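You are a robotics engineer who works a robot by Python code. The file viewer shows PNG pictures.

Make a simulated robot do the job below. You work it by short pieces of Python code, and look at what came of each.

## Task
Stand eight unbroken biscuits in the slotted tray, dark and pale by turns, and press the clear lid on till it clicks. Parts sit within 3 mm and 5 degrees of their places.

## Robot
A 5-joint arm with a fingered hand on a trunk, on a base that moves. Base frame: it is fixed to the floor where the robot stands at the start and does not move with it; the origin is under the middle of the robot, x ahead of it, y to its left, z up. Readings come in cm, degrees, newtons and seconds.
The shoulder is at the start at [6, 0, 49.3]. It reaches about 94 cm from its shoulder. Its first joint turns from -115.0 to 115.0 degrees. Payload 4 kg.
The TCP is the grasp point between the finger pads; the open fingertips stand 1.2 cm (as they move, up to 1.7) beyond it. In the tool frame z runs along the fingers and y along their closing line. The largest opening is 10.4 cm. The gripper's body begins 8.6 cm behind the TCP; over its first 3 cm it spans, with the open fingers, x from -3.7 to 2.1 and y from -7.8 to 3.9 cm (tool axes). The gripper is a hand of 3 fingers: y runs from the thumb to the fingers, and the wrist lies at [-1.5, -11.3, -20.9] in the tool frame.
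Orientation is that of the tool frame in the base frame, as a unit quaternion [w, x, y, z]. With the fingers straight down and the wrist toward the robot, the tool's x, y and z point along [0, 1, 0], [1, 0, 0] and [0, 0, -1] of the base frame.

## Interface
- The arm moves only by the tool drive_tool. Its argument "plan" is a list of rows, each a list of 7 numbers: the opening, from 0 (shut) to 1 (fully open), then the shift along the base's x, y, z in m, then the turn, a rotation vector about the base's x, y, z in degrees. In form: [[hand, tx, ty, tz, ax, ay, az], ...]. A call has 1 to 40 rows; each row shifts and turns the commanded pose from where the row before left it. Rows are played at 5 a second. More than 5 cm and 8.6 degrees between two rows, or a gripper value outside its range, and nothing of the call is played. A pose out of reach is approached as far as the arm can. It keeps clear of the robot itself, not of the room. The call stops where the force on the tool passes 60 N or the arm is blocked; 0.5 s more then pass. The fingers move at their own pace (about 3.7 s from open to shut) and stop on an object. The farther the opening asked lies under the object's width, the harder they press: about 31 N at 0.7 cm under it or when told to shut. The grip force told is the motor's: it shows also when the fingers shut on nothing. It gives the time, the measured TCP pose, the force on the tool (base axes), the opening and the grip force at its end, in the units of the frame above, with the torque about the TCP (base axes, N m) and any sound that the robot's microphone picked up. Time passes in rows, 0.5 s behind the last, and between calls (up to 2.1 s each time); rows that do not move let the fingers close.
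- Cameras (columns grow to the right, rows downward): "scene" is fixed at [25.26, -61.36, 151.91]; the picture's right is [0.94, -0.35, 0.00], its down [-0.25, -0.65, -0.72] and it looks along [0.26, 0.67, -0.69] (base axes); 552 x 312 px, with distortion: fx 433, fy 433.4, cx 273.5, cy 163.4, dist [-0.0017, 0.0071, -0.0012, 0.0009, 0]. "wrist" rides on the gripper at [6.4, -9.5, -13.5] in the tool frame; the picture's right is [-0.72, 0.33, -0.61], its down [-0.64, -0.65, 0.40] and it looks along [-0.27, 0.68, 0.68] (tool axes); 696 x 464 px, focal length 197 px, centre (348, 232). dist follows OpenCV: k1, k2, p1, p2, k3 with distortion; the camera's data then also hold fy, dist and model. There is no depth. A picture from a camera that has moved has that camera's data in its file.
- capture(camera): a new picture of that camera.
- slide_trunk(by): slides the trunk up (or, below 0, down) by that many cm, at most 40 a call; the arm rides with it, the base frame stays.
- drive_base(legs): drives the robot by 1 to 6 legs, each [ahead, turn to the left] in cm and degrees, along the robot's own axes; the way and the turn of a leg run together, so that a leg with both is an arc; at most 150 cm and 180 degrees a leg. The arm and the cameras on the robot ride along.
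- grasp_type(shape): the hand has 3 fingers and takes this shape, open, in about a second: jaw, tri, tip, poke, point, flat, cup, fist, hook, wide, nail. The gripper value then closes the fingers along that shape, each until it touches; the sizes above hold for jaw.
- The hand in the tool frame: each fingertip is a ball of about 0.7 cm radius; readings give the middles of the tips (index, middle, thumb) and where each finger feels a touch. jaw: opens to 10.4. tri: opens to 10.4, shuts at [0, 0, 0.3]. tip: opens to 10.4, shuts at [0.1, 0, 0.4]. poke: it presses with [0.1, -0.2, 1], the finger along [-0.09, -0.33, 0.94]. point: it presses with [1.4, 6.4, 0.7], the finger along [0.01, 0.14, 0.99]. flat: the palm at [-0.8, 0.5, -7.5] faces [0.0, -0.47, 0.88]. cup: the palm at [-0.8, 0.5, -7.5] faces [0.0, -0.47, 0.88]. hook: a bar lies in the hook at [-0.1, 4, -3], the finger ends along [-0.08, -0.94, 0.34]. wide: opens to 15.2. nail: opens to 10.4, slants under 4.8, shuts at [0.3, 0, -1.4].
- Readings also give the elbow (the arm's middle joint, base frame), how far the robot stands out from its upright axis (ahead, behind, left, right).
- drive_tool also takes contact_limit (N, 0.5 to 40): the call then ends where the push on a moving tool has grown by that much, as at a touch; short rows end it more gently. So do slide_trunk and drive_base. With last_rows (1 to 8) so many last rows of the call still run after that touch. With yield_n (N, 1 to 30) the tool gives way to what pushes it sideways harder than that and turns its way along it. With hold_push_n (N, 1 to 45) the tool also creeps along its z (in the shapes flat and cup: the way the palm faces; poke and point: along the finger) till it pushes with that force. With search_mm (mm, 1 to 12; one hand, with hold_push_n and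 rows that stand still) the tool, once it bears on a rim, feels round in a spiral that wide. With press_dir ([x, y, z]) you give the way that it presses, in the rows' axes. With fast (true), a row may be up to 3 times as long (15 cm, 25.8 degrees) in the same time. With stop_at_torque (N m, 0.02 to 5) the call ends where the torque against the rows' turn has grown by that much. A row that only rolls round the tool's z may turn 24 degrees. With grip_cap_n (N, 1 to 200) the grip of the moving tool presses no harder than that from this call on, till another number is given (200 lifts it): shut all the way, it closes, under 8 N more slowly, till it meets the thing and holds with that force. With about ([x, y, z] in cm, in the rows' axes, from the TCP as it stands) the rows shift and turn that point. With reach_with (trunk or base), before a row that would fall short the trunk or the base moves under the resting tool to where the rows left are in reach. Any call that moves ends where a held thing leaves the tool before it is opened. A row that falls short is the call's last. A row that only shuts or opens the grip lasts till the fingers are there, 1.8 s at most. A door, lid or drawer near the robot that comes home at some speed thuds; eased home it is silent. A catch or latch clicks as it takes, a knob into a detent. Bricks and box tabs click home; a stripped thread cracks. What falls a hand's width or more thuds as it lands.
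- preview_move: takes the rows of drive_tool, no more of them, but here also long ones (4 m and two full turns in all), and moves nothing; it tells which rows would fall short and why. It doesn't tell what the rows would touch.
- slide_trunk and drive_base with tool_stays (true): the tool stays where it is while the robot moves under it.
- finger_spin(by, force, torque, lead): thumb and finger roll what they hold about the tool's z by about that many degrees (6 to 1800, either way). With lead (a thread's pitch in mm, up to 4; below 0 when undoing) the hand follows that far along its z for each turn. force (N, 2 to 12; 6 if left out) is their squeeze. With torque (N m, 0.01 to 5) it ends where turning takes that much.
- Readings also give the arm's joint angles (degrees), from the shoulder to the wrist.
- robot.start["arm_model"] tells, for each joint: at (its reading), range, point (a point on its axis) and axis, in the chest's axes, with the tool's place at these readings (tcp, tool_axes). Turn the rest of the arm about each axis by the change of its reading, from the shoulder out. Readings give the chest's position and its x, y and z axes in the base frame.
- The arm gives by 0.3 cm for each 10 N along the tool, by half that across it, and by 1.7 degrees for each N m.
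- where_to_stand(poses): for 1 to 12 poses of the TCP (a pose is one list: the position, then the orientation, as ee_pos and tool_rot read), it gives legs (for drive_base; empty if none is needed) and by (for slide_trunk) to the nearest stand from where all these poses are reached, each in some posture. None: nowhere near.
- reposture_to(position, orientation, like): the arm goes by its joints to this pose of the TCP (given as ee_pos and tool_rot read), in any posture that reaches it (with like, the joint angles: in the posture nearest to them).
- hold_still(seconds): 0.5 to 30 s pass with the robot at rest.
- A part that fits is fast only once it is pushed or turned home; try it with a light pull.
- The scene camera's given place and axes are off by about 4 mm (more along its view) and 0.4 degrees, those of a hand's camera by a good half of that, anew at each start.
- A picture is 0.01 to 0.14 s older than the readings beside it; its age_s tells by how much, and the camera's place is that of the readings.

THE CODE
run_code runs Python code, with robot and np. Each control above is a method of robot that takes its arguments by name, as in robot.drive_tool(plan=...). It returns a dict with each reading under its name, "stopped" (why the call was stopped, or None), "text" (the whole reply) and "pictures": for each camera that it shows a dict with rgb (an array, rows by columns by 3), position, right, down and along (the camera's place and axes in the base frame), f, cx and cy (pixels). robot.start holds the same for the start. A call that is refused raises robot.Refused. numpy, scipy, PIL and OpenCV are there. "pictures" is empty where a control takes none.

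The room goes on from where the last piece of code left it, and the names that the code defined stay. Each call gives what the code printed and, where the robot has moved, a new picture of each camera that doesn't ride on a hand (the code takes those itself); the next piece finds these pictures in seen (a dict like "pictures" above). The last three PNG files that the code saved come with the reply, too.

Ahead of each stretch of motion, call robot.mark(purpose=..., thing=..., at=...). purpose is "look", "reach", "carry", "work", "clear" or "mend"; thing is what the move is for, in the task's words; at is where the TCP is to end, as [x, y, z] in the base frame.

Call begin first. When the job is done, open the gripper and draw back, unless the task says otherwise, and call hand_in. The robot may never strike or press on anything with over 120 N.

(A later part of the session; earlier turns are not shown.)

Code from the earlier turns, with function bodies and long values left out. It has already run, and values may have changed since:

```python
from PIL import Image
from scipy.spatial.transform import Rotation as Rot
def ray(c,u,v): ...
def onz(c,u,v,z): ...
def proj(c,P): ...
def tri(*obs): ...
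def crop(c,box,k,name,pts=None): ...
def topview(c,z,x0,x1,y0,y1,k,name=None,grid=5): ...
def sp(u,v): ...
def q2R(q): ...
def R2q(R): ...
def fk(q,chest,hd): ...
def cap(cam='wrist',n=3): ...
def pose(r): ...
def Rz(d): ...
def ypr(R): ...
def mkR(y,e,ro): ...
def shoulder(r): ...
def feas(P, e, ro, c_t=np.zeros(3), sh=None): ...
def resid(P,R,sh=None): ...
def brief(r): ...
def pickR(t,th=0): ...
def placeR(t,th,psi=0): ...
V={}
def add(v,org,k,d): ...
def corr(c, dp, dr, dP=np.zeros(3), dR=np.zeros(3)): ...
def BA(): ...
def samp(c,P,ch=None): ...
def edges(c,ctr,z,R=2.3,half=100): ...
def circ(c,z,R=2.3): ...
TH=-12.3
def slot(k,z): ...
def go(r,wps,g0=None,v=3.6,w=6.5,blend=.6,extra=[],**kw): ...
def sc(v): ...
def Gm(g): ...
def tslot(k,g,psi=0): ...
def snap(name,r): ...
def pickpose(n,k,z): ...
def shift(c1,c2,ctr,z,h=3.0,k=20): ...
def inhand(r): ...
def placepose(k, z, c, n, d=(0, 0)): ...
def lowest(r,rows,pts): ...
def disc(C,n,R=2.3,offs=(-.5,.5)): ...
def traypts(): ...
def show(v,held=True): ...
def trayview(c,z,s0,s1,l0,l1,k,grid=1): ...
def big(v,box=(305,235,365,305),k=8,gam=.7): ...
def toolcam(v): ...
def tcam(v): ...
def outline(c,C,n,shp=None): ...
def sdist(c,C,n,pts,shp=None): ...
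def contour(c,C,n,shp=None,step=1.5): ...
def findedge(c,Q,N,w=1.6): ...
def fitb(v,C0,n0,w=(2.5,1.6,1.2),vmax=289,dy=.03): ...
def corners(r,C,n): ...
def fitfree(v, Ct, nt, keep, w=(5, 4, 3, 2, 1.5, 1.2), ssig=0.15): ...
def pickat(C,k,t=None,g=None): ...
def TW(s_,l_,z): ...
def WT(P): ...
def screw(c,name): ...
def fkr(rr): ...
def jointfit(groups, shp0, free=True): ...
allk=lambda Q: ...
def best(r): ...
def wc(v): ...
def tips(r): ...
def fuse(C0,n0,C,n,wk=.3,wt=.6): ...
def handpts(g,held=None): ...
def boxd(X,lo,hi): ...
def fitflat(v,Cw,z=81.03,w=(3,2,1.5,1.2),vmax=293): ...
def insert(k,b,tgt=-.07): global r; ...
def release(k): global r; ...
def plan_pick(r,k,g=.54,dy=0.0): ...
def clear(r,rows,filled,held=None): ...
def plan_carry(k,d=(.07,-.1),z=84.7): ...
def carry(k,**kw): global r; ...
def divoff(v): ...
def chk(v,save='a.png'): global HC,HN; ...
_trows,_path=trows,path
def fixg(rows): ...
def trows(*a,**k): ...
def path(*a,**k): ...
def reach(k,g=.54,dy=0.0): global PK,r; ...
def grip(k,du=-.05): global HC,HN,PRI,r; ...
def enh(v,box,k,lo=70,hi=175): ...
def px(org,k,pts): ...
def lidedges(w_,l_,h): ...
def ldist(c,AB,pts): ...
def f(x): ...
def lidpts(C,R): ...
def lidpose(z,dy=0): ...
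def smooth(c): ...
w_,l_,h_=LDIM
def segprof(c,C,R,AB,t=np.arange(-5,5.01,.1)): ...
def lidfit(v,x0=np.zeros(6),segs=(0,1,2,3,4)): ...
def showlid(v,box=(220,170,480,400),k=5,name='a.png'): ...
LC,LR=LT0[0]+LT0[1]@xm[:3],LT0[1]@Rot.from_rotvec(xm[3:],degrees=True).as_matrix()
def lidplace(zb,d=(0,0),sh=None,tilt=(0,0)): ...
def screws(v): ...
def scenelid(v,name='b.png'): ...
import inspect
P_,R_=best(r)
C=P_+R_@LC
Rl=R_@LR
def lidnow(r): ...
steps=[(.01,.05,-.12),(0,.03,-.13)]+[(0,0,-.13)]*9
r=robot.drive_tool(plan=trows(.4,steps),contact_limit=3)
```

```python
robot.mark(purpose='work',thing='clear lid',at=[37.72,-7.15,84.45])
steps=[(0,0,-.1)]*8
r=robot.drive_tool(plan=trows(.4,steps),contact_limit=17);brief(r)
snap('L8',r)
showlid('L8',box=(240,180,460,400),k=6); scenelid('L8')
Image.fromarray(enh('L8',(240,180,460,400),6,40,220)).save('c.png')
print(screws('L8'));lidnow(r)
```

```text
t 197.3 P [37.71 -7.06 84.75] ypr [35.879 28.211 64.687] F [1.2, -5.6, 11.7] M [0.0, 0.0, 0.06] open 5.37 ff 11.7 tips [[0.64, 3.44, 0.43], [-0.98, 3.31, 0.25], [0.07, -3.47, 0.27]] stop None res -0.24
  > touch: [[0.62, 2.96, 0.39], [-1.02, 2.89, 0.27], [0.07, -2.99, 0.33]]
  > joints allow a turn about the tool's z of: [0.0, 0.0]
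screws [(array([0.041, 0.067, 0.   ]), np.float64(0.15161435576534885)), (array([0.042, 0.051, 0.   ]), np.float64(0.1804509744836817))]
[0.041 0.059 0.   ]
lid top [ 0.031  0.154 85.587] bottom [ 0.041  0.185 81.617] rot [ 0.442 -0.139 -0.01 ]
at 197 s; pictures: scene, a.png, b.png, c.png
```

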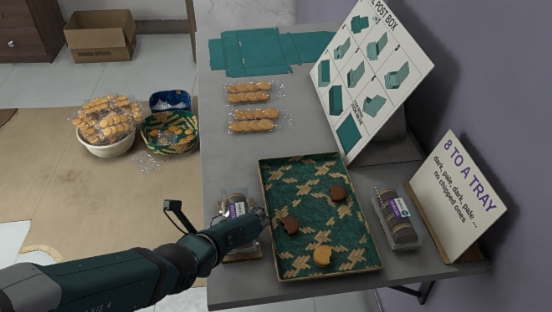

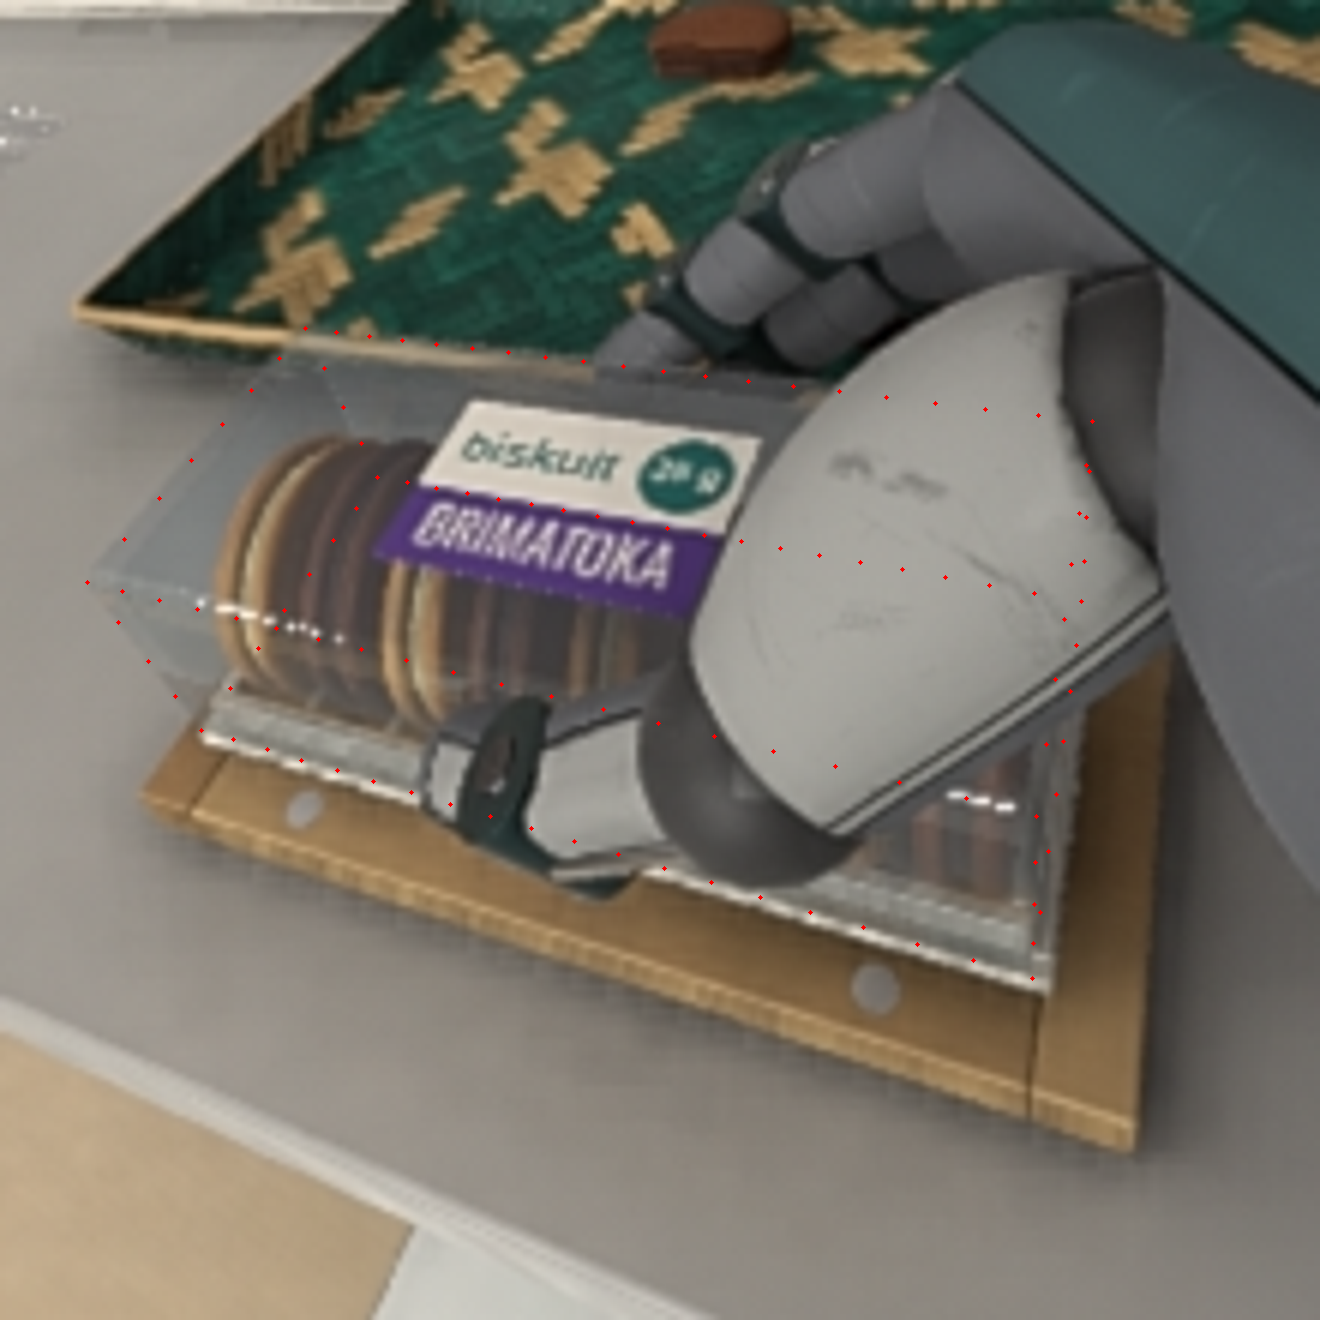

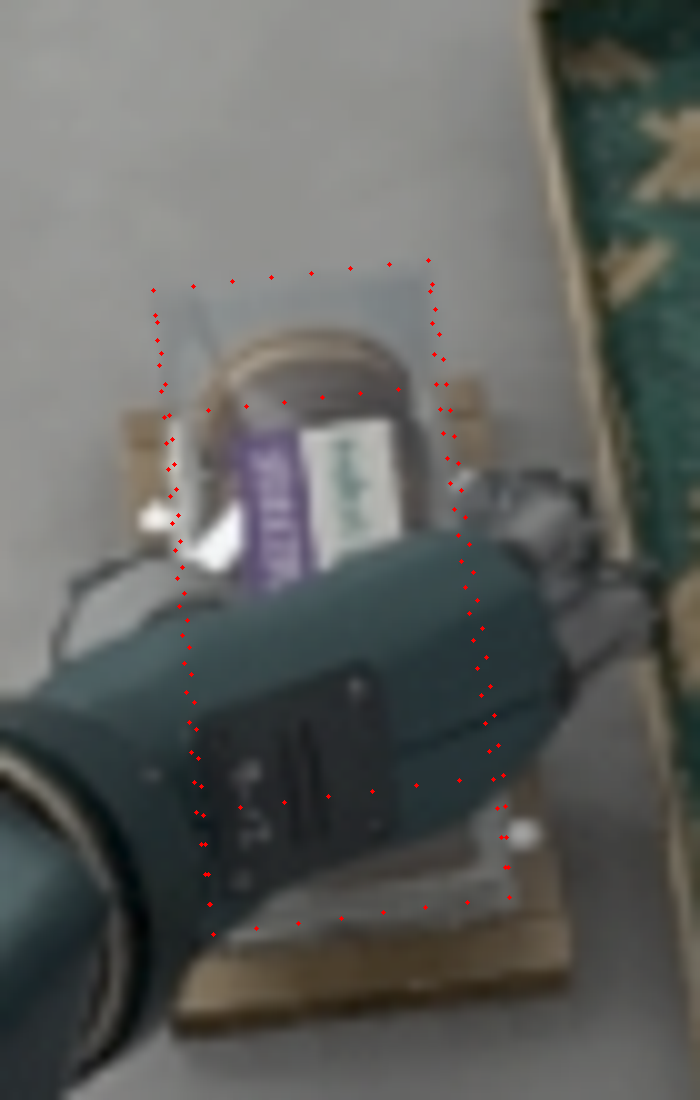

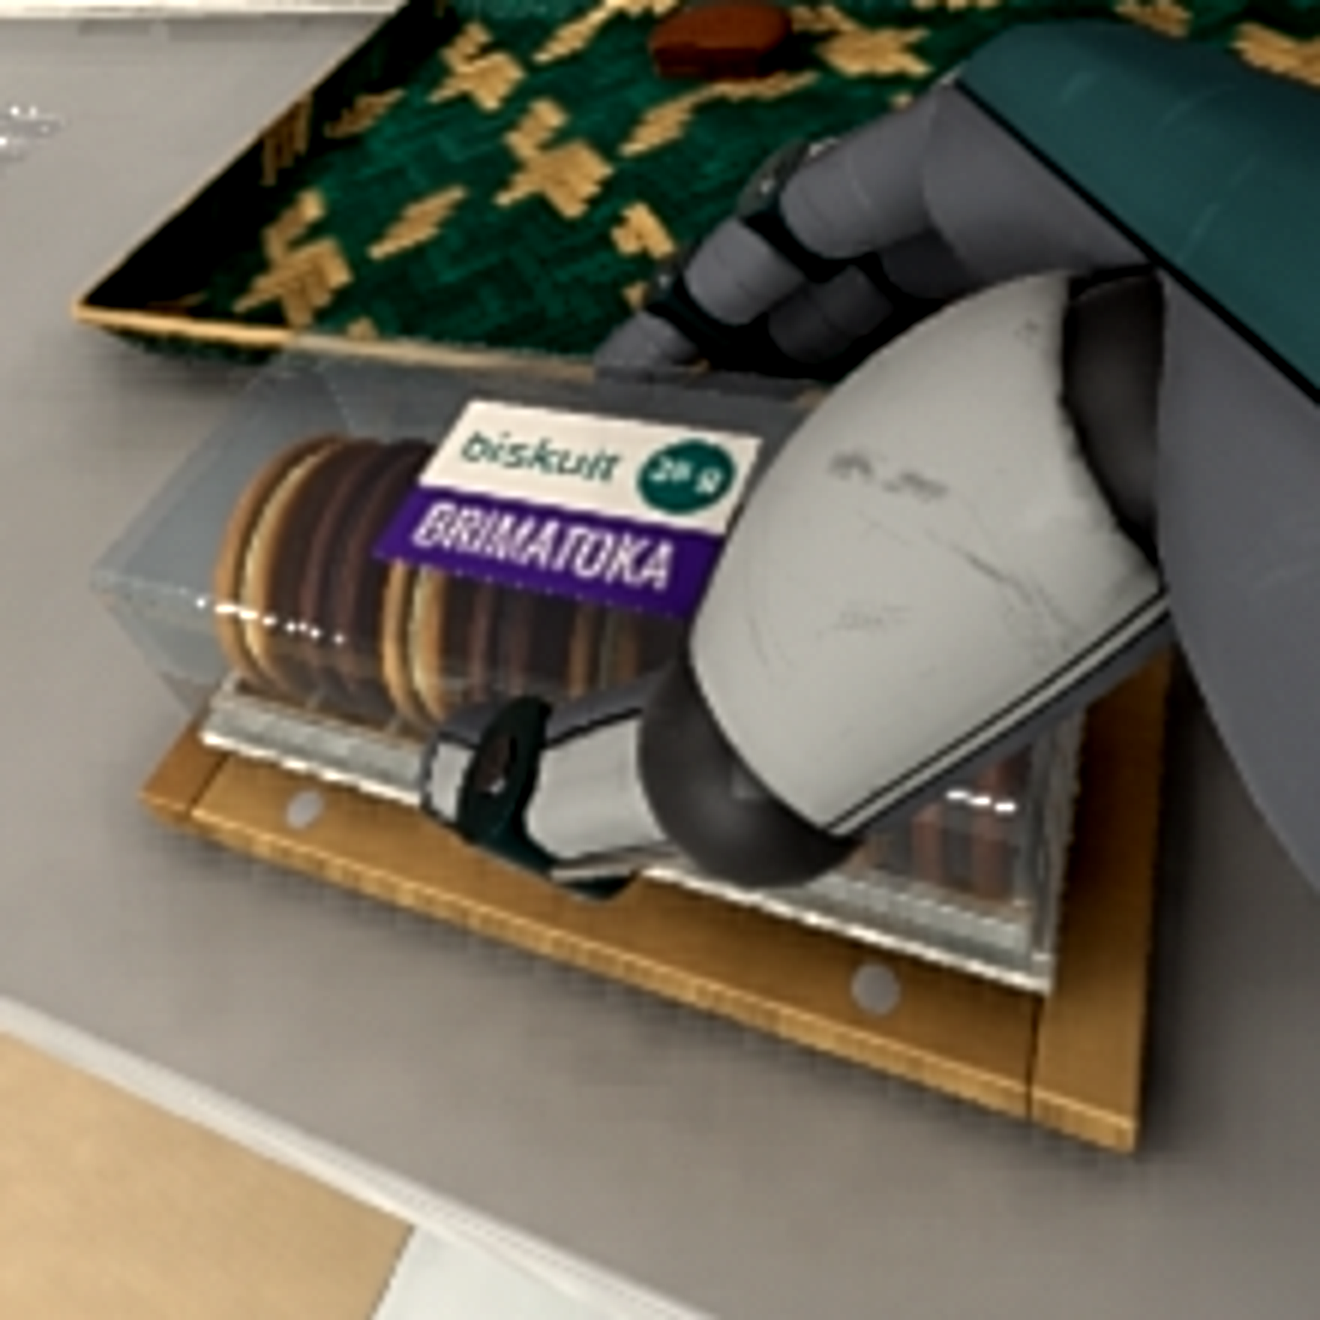

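```python
def tile(vs,box,k,lo=60,hi=220):
    return np.hstack([enh(v,box,k,lo,hi) for v in vs])
Image.fromarray(np.vstack([tile(['L5','L6'],(385,305,435,365),12),tile(['L7','L8'],(385,305,435,365),12)])).save('a.png')
Image.fromarray(np.vstack([tile(['L5','L6'],(255,275,315,330),12),tile(['L7','L8'],(255,275,315,330),12)])).save('b.png')
def senh(v,box,k):
    a=np.array(Image.fromarray(V[v]['s']['rgb']).crop(box).resize(((box[2]-box[0])*k,(box[3]-box[1])*k),Image.BICUBIC)).astype(float)
    return np.clip(a/170*255,0,255).astype(np.uint8)
Image.fromarray(np.hstack([senh(v,(212,180,270,270),8) for v in['L6','L7','L8']])).save('c.png')
print(list(V.keys()))
```

```text
['2', '3', '4', '5', '6', '0', '7', '8', '9', '10', '11', '12', '13', '14', '15', '16', '17', '18', '19', '20', '21', '22', '23', '24', '25', '26', '27', '28', 'a1', 'g1', 'c1', 'i1', 'r1', 'a2', 'g2', 'c2', 'i2', 'r2', 'a3', 'g3', 'c3', 'i3', 'r3', 'a4', 'g4', 'g4b', 'c4', 'i4', 'r4', 'a5', 'g5', 'c5', 'i5', 'r5', 'a6', 'g6', 'c6', 'i6', 'r6', 'a7', 'g7', 'c7', 'i7', 'r7', 'L0', 'L1', 'L2', 'L3', 'L4', 'L5', 'L6', 'L7', 'L8']
at 197 s; pictures: a.png, b.png, c.png
```

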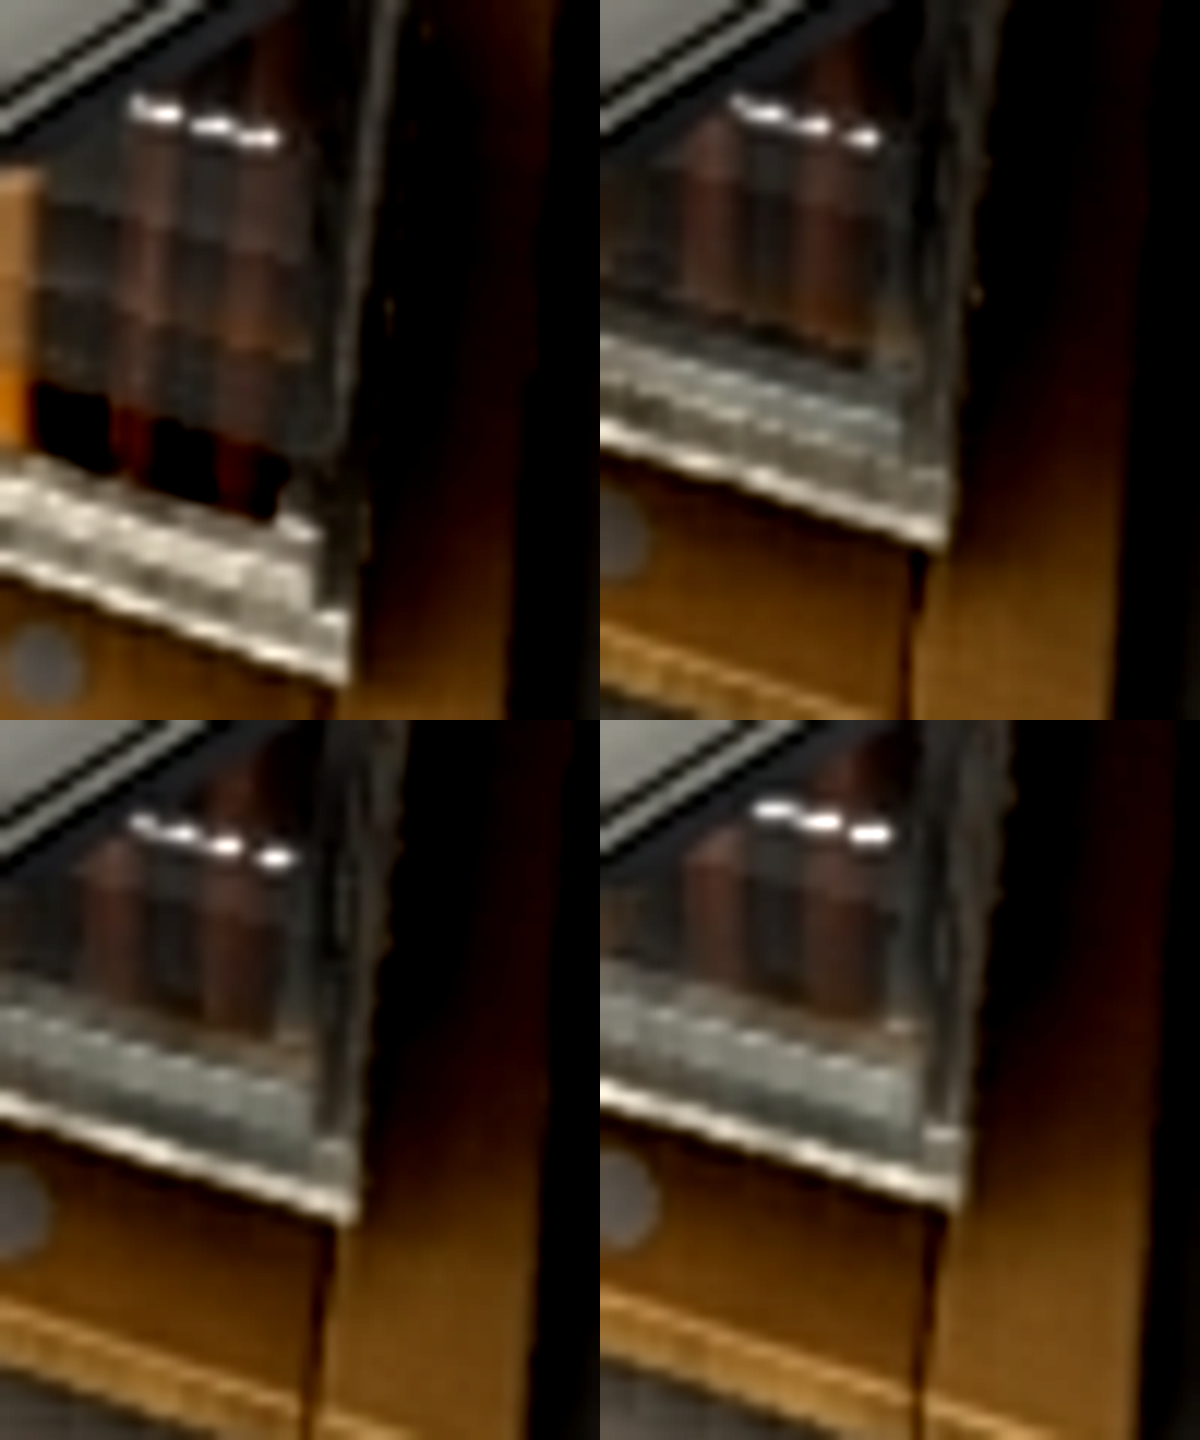

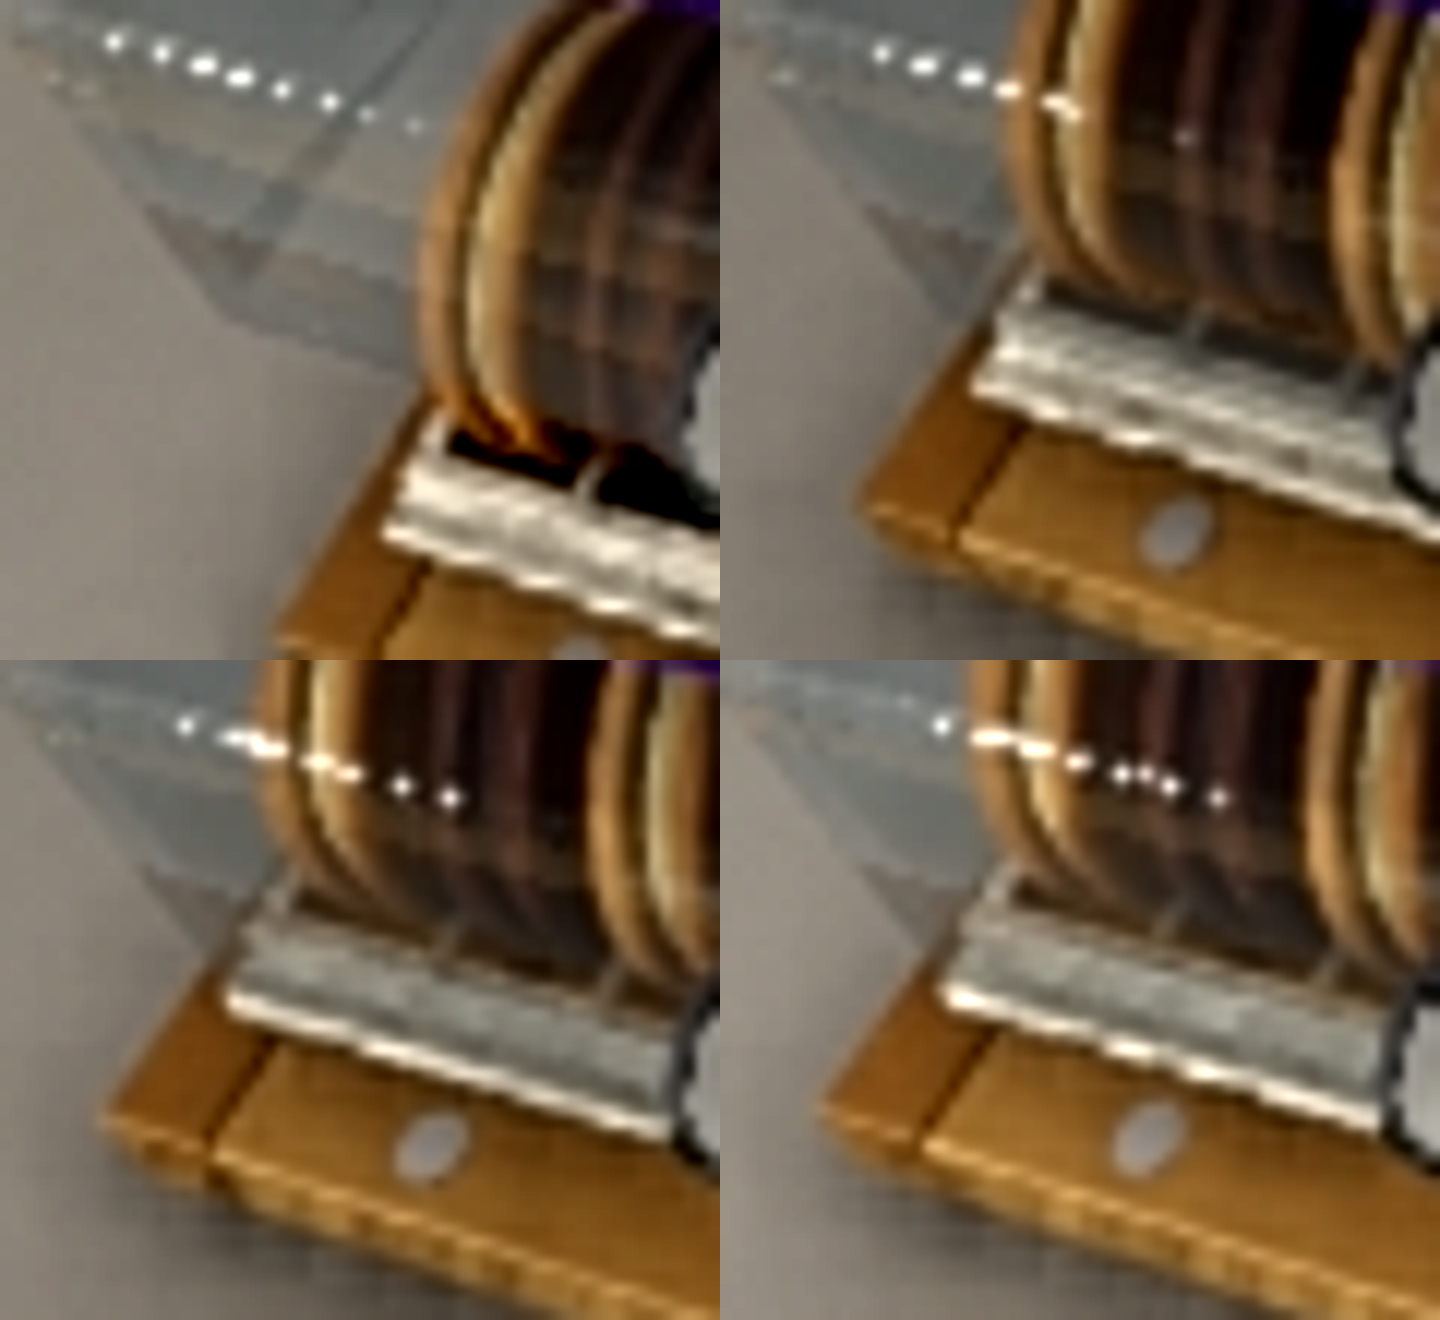

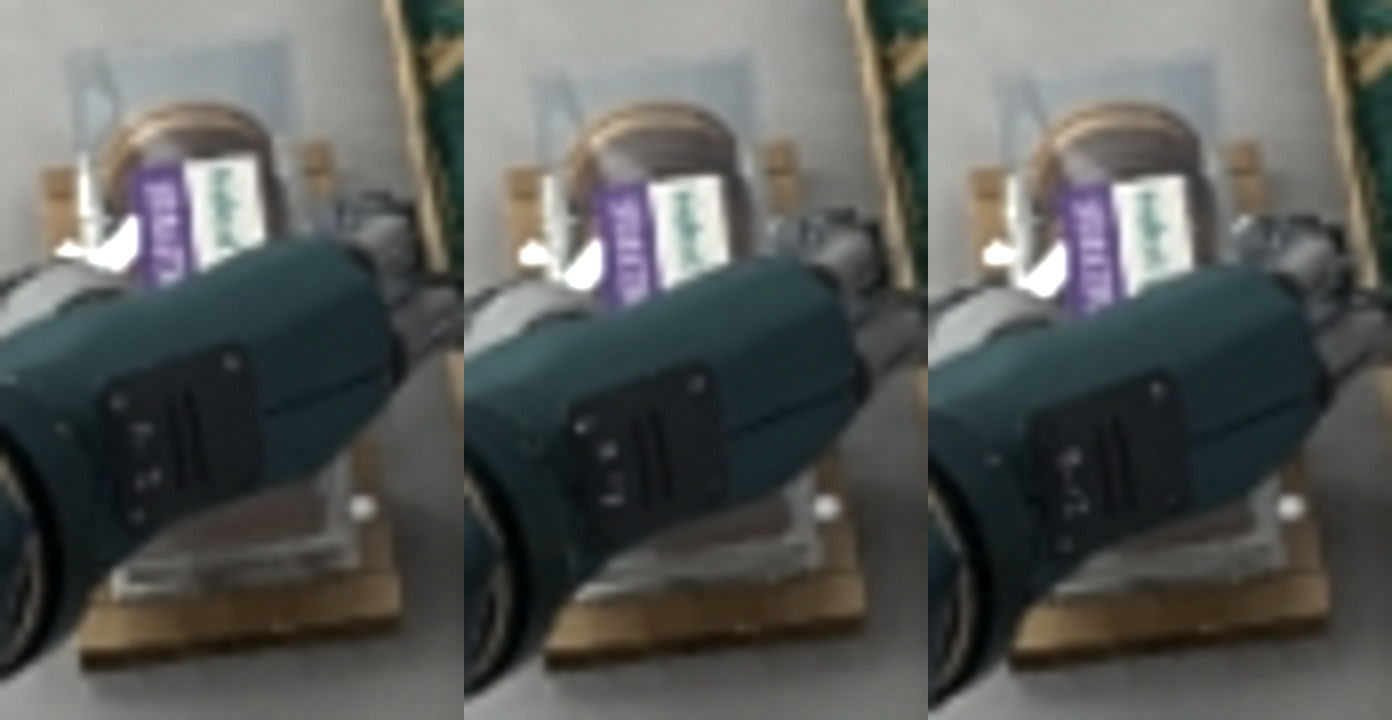

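```python
steps=[(.02,-.06,-.08)]*3+[(.01,-.03,-.1)]*6
r=robot.drive_tool(plan=trows(.4,steps),contact_limit=14,grip_cap_n=20);brief(r)
snap('L9',r)
showlid('L9',box=(240,180,460,400),k=6)
Image.fromarray(np.hstack([senh(v,(212,180,270,270),8) for v in['L7','L8','L9']])).save('b.png')
Image.fromarray(np.vstack([tile(['L8','L9'],(380,305,440,365),12),tile(['L8','L9'],(255,275,315,330),12)])).save('c.png')
print(screws('L9'));lidnow(r)
```

```text
t 199.3 P [37.73 -7.28 84.3 ] ypr [35.696 27.569 64.274] F [-0.7, -3.9, 23.2] M [0.05, -0.13, 0.23] open 5.21 ff 19.7 tips [[0.68, 3.38, 0.45], [-1.02, 3.39, 0.42], [0.28, -3.43, 0.34]] stop None res -0.25
  > touch: [[0.71, 2.97, 0.4], [-0.99, 2.89, 0.32], [0.27, -2.87, 0.39]]
  > joints allow a turn about the tool's z of: [0.0, 0.0]
  > heard: snap
screws [(array([0.045, 0.007, 0.   ]), np.float64(0.15033380793954018)), (array([0.048, 0.062, 0.   ]), np.float64(0.18378741824800468))]
[0.047 0.034 0.   ]
lid top [ 0.062  0.022 85.178] bottom [ 0.116  0.07  81.209] rot [ 0.693 -0.788 -0.033]
at 199 s; pictures: scene, a.png, b.png, c.png
```

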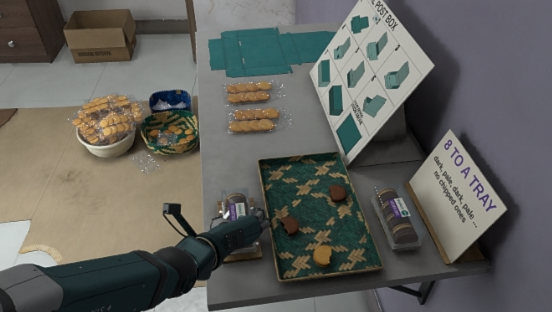

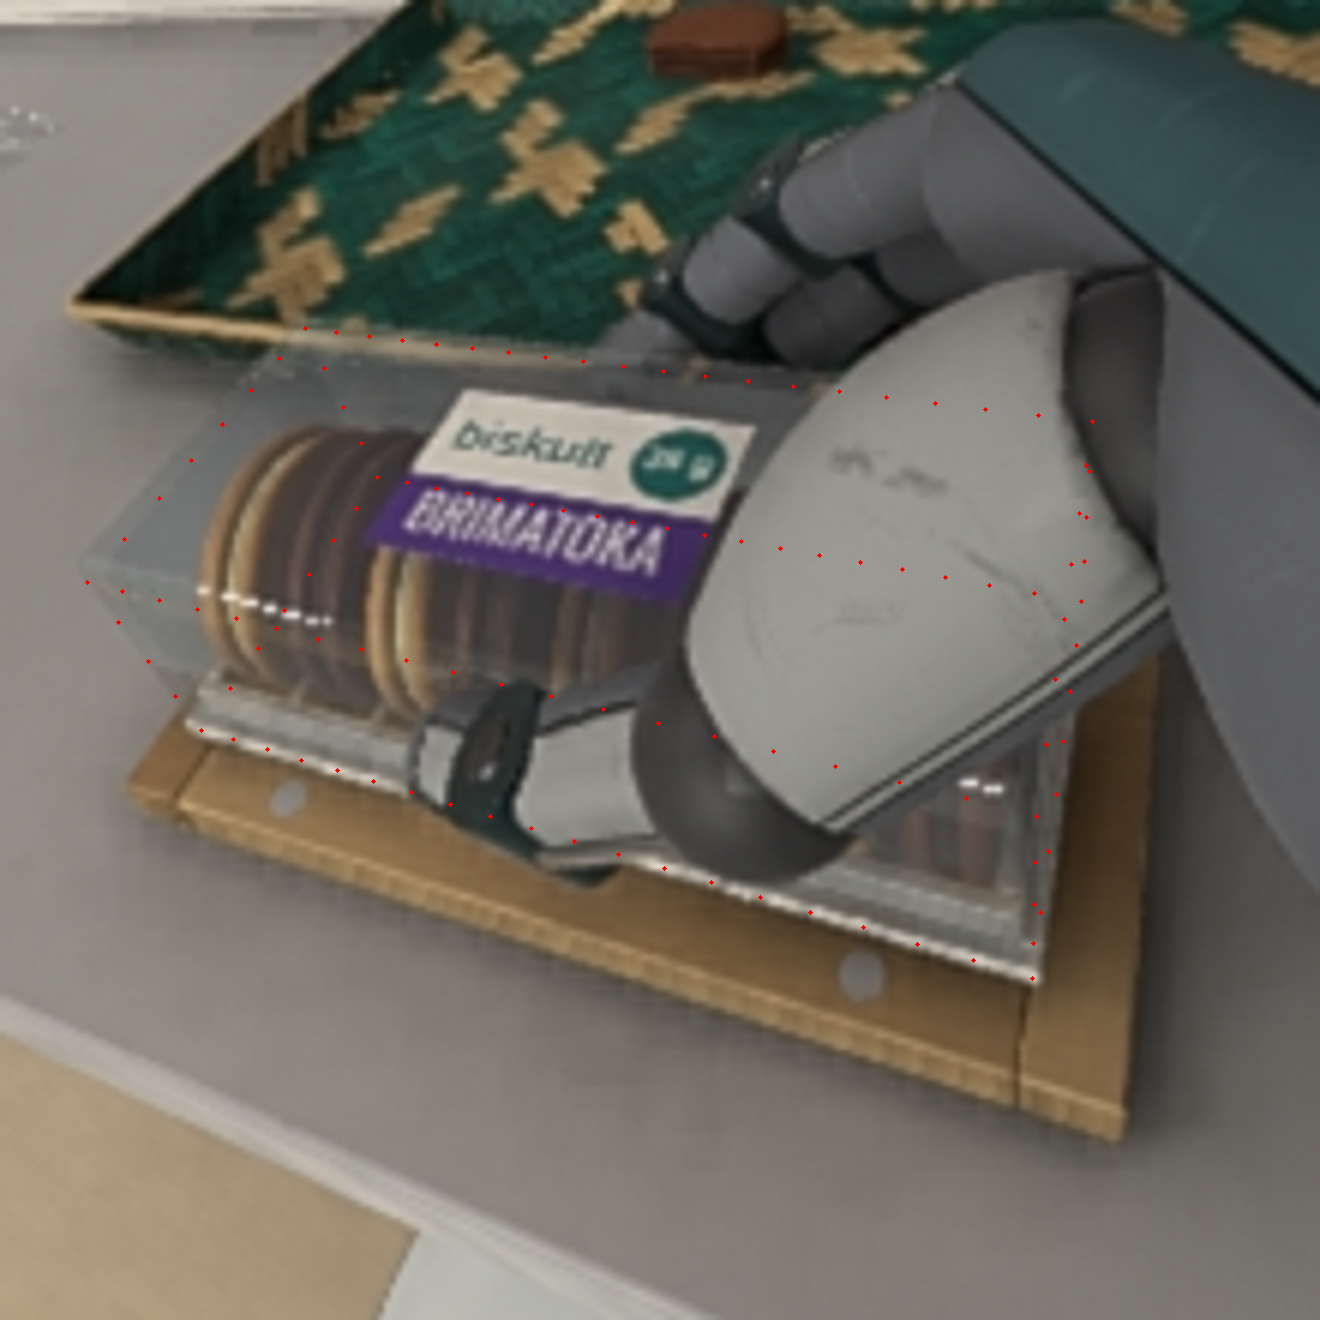

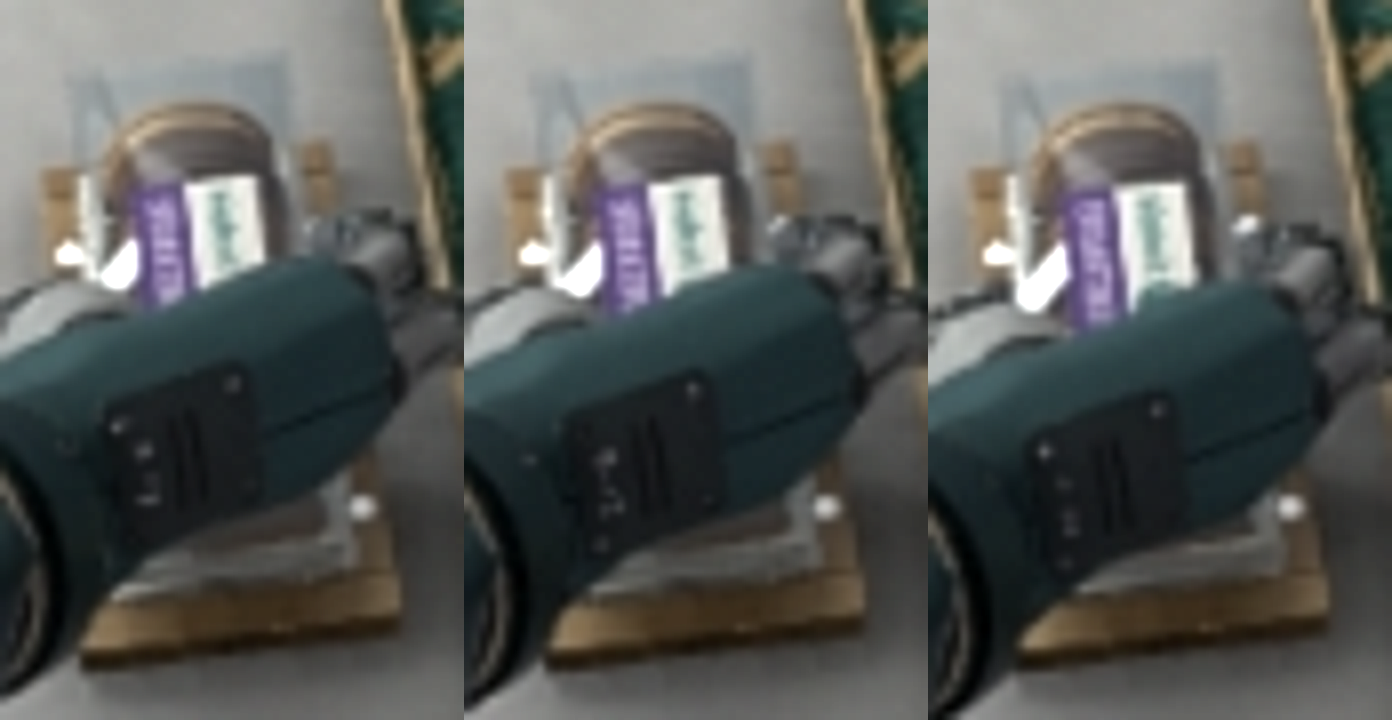

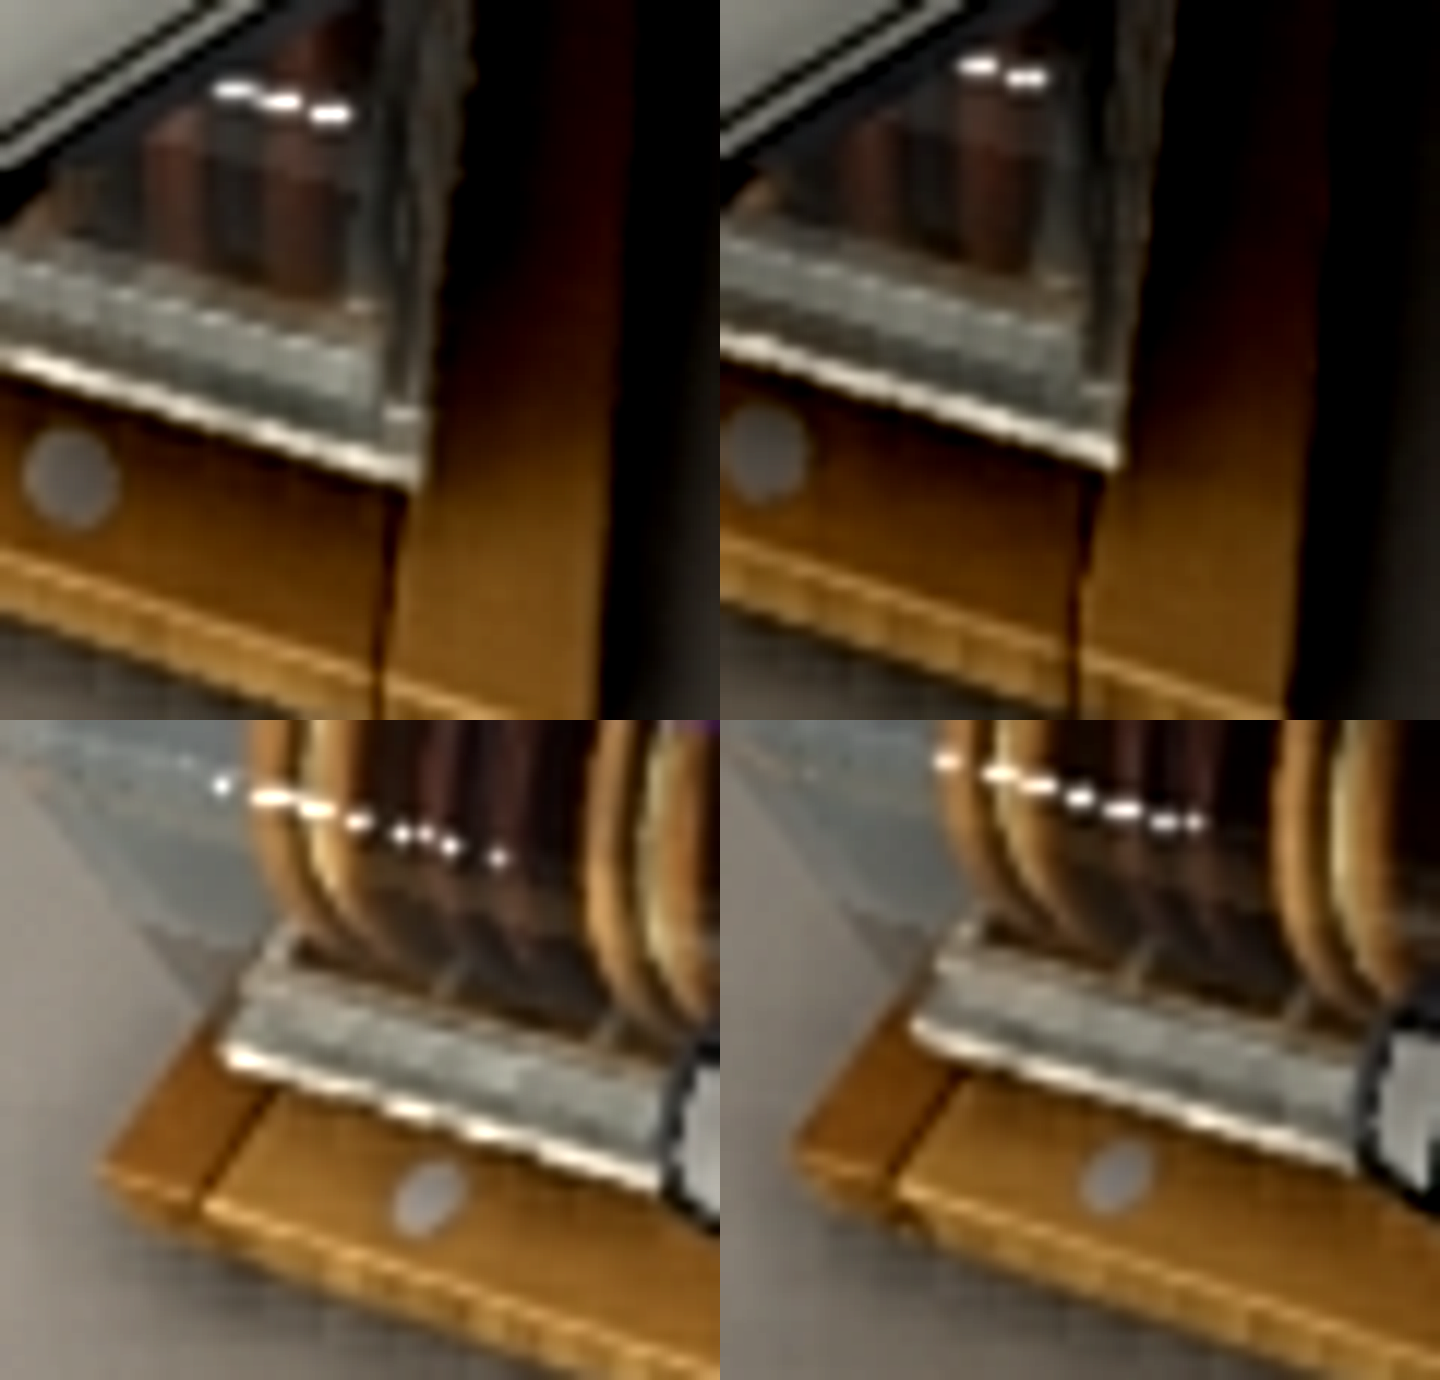

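```python
robot.mark(purpose='work',thing='clear lid',at=[37.72,-7.2,84.65])
steps=[(-.02,.05,.3)]*4+[(-.01,.04,.2),(0,.02,.1)]+[(0,0,0)]*3
r=robot.drive_tool(plan=trows(.4,steps));brief(r)
snap('L10',r)
showlid('L10',box=(240,180,460,400),k=6)
Image.fromarray(np.hstack([senh(v,(212,180,270,270),8) for v in['L8','L9','L10']])).save('b.png')
Image.fromarray(np.vstack([tile(['L9','L10'],(380,305,440,365),12),tile(['L9','L10'],(255,275,315,330),12)])).save('c.png')
print(screws('L10'));lidnow(r)
```

```text
t 201.2 P [37.66 -7.17 84.68] ypr [35.451 28.709 64.473] F [-1.6, -3.1, 0.5] M [0.0, 0.0, 0.04] open 5.12 ff 19.5 tips [[0.61, 3.37, 0.42], [-1.09, 3.35, 0.43], [0.13, -3.38, 0.22]] stop None res 0.34
  > mean force: [-1.03, -2.62, 0.2]
  > touch: [[0.62, 3.0, 0.36], [-1.16, 2.89, 0.4], [0.12, -3.0, 0.35]]
  > joints allow a turn about the tool's z of: [0.0, 0.0]
screws [(array([0.049, 0.021, 0.   ]), np.float64(0.1516008055507694)), (array([0.022, 0.027, 0.   ]), np.float64(0.18655208936800521))]
[0.036 0.024 0.   ]
lid top [ 0.061  0.051 85.548] bottom [ 0.057  0.047 81.578] rot [-0.051  0.059 -0.226]
at 201 s; pictures: scene, a.png, b.png, c.png
```

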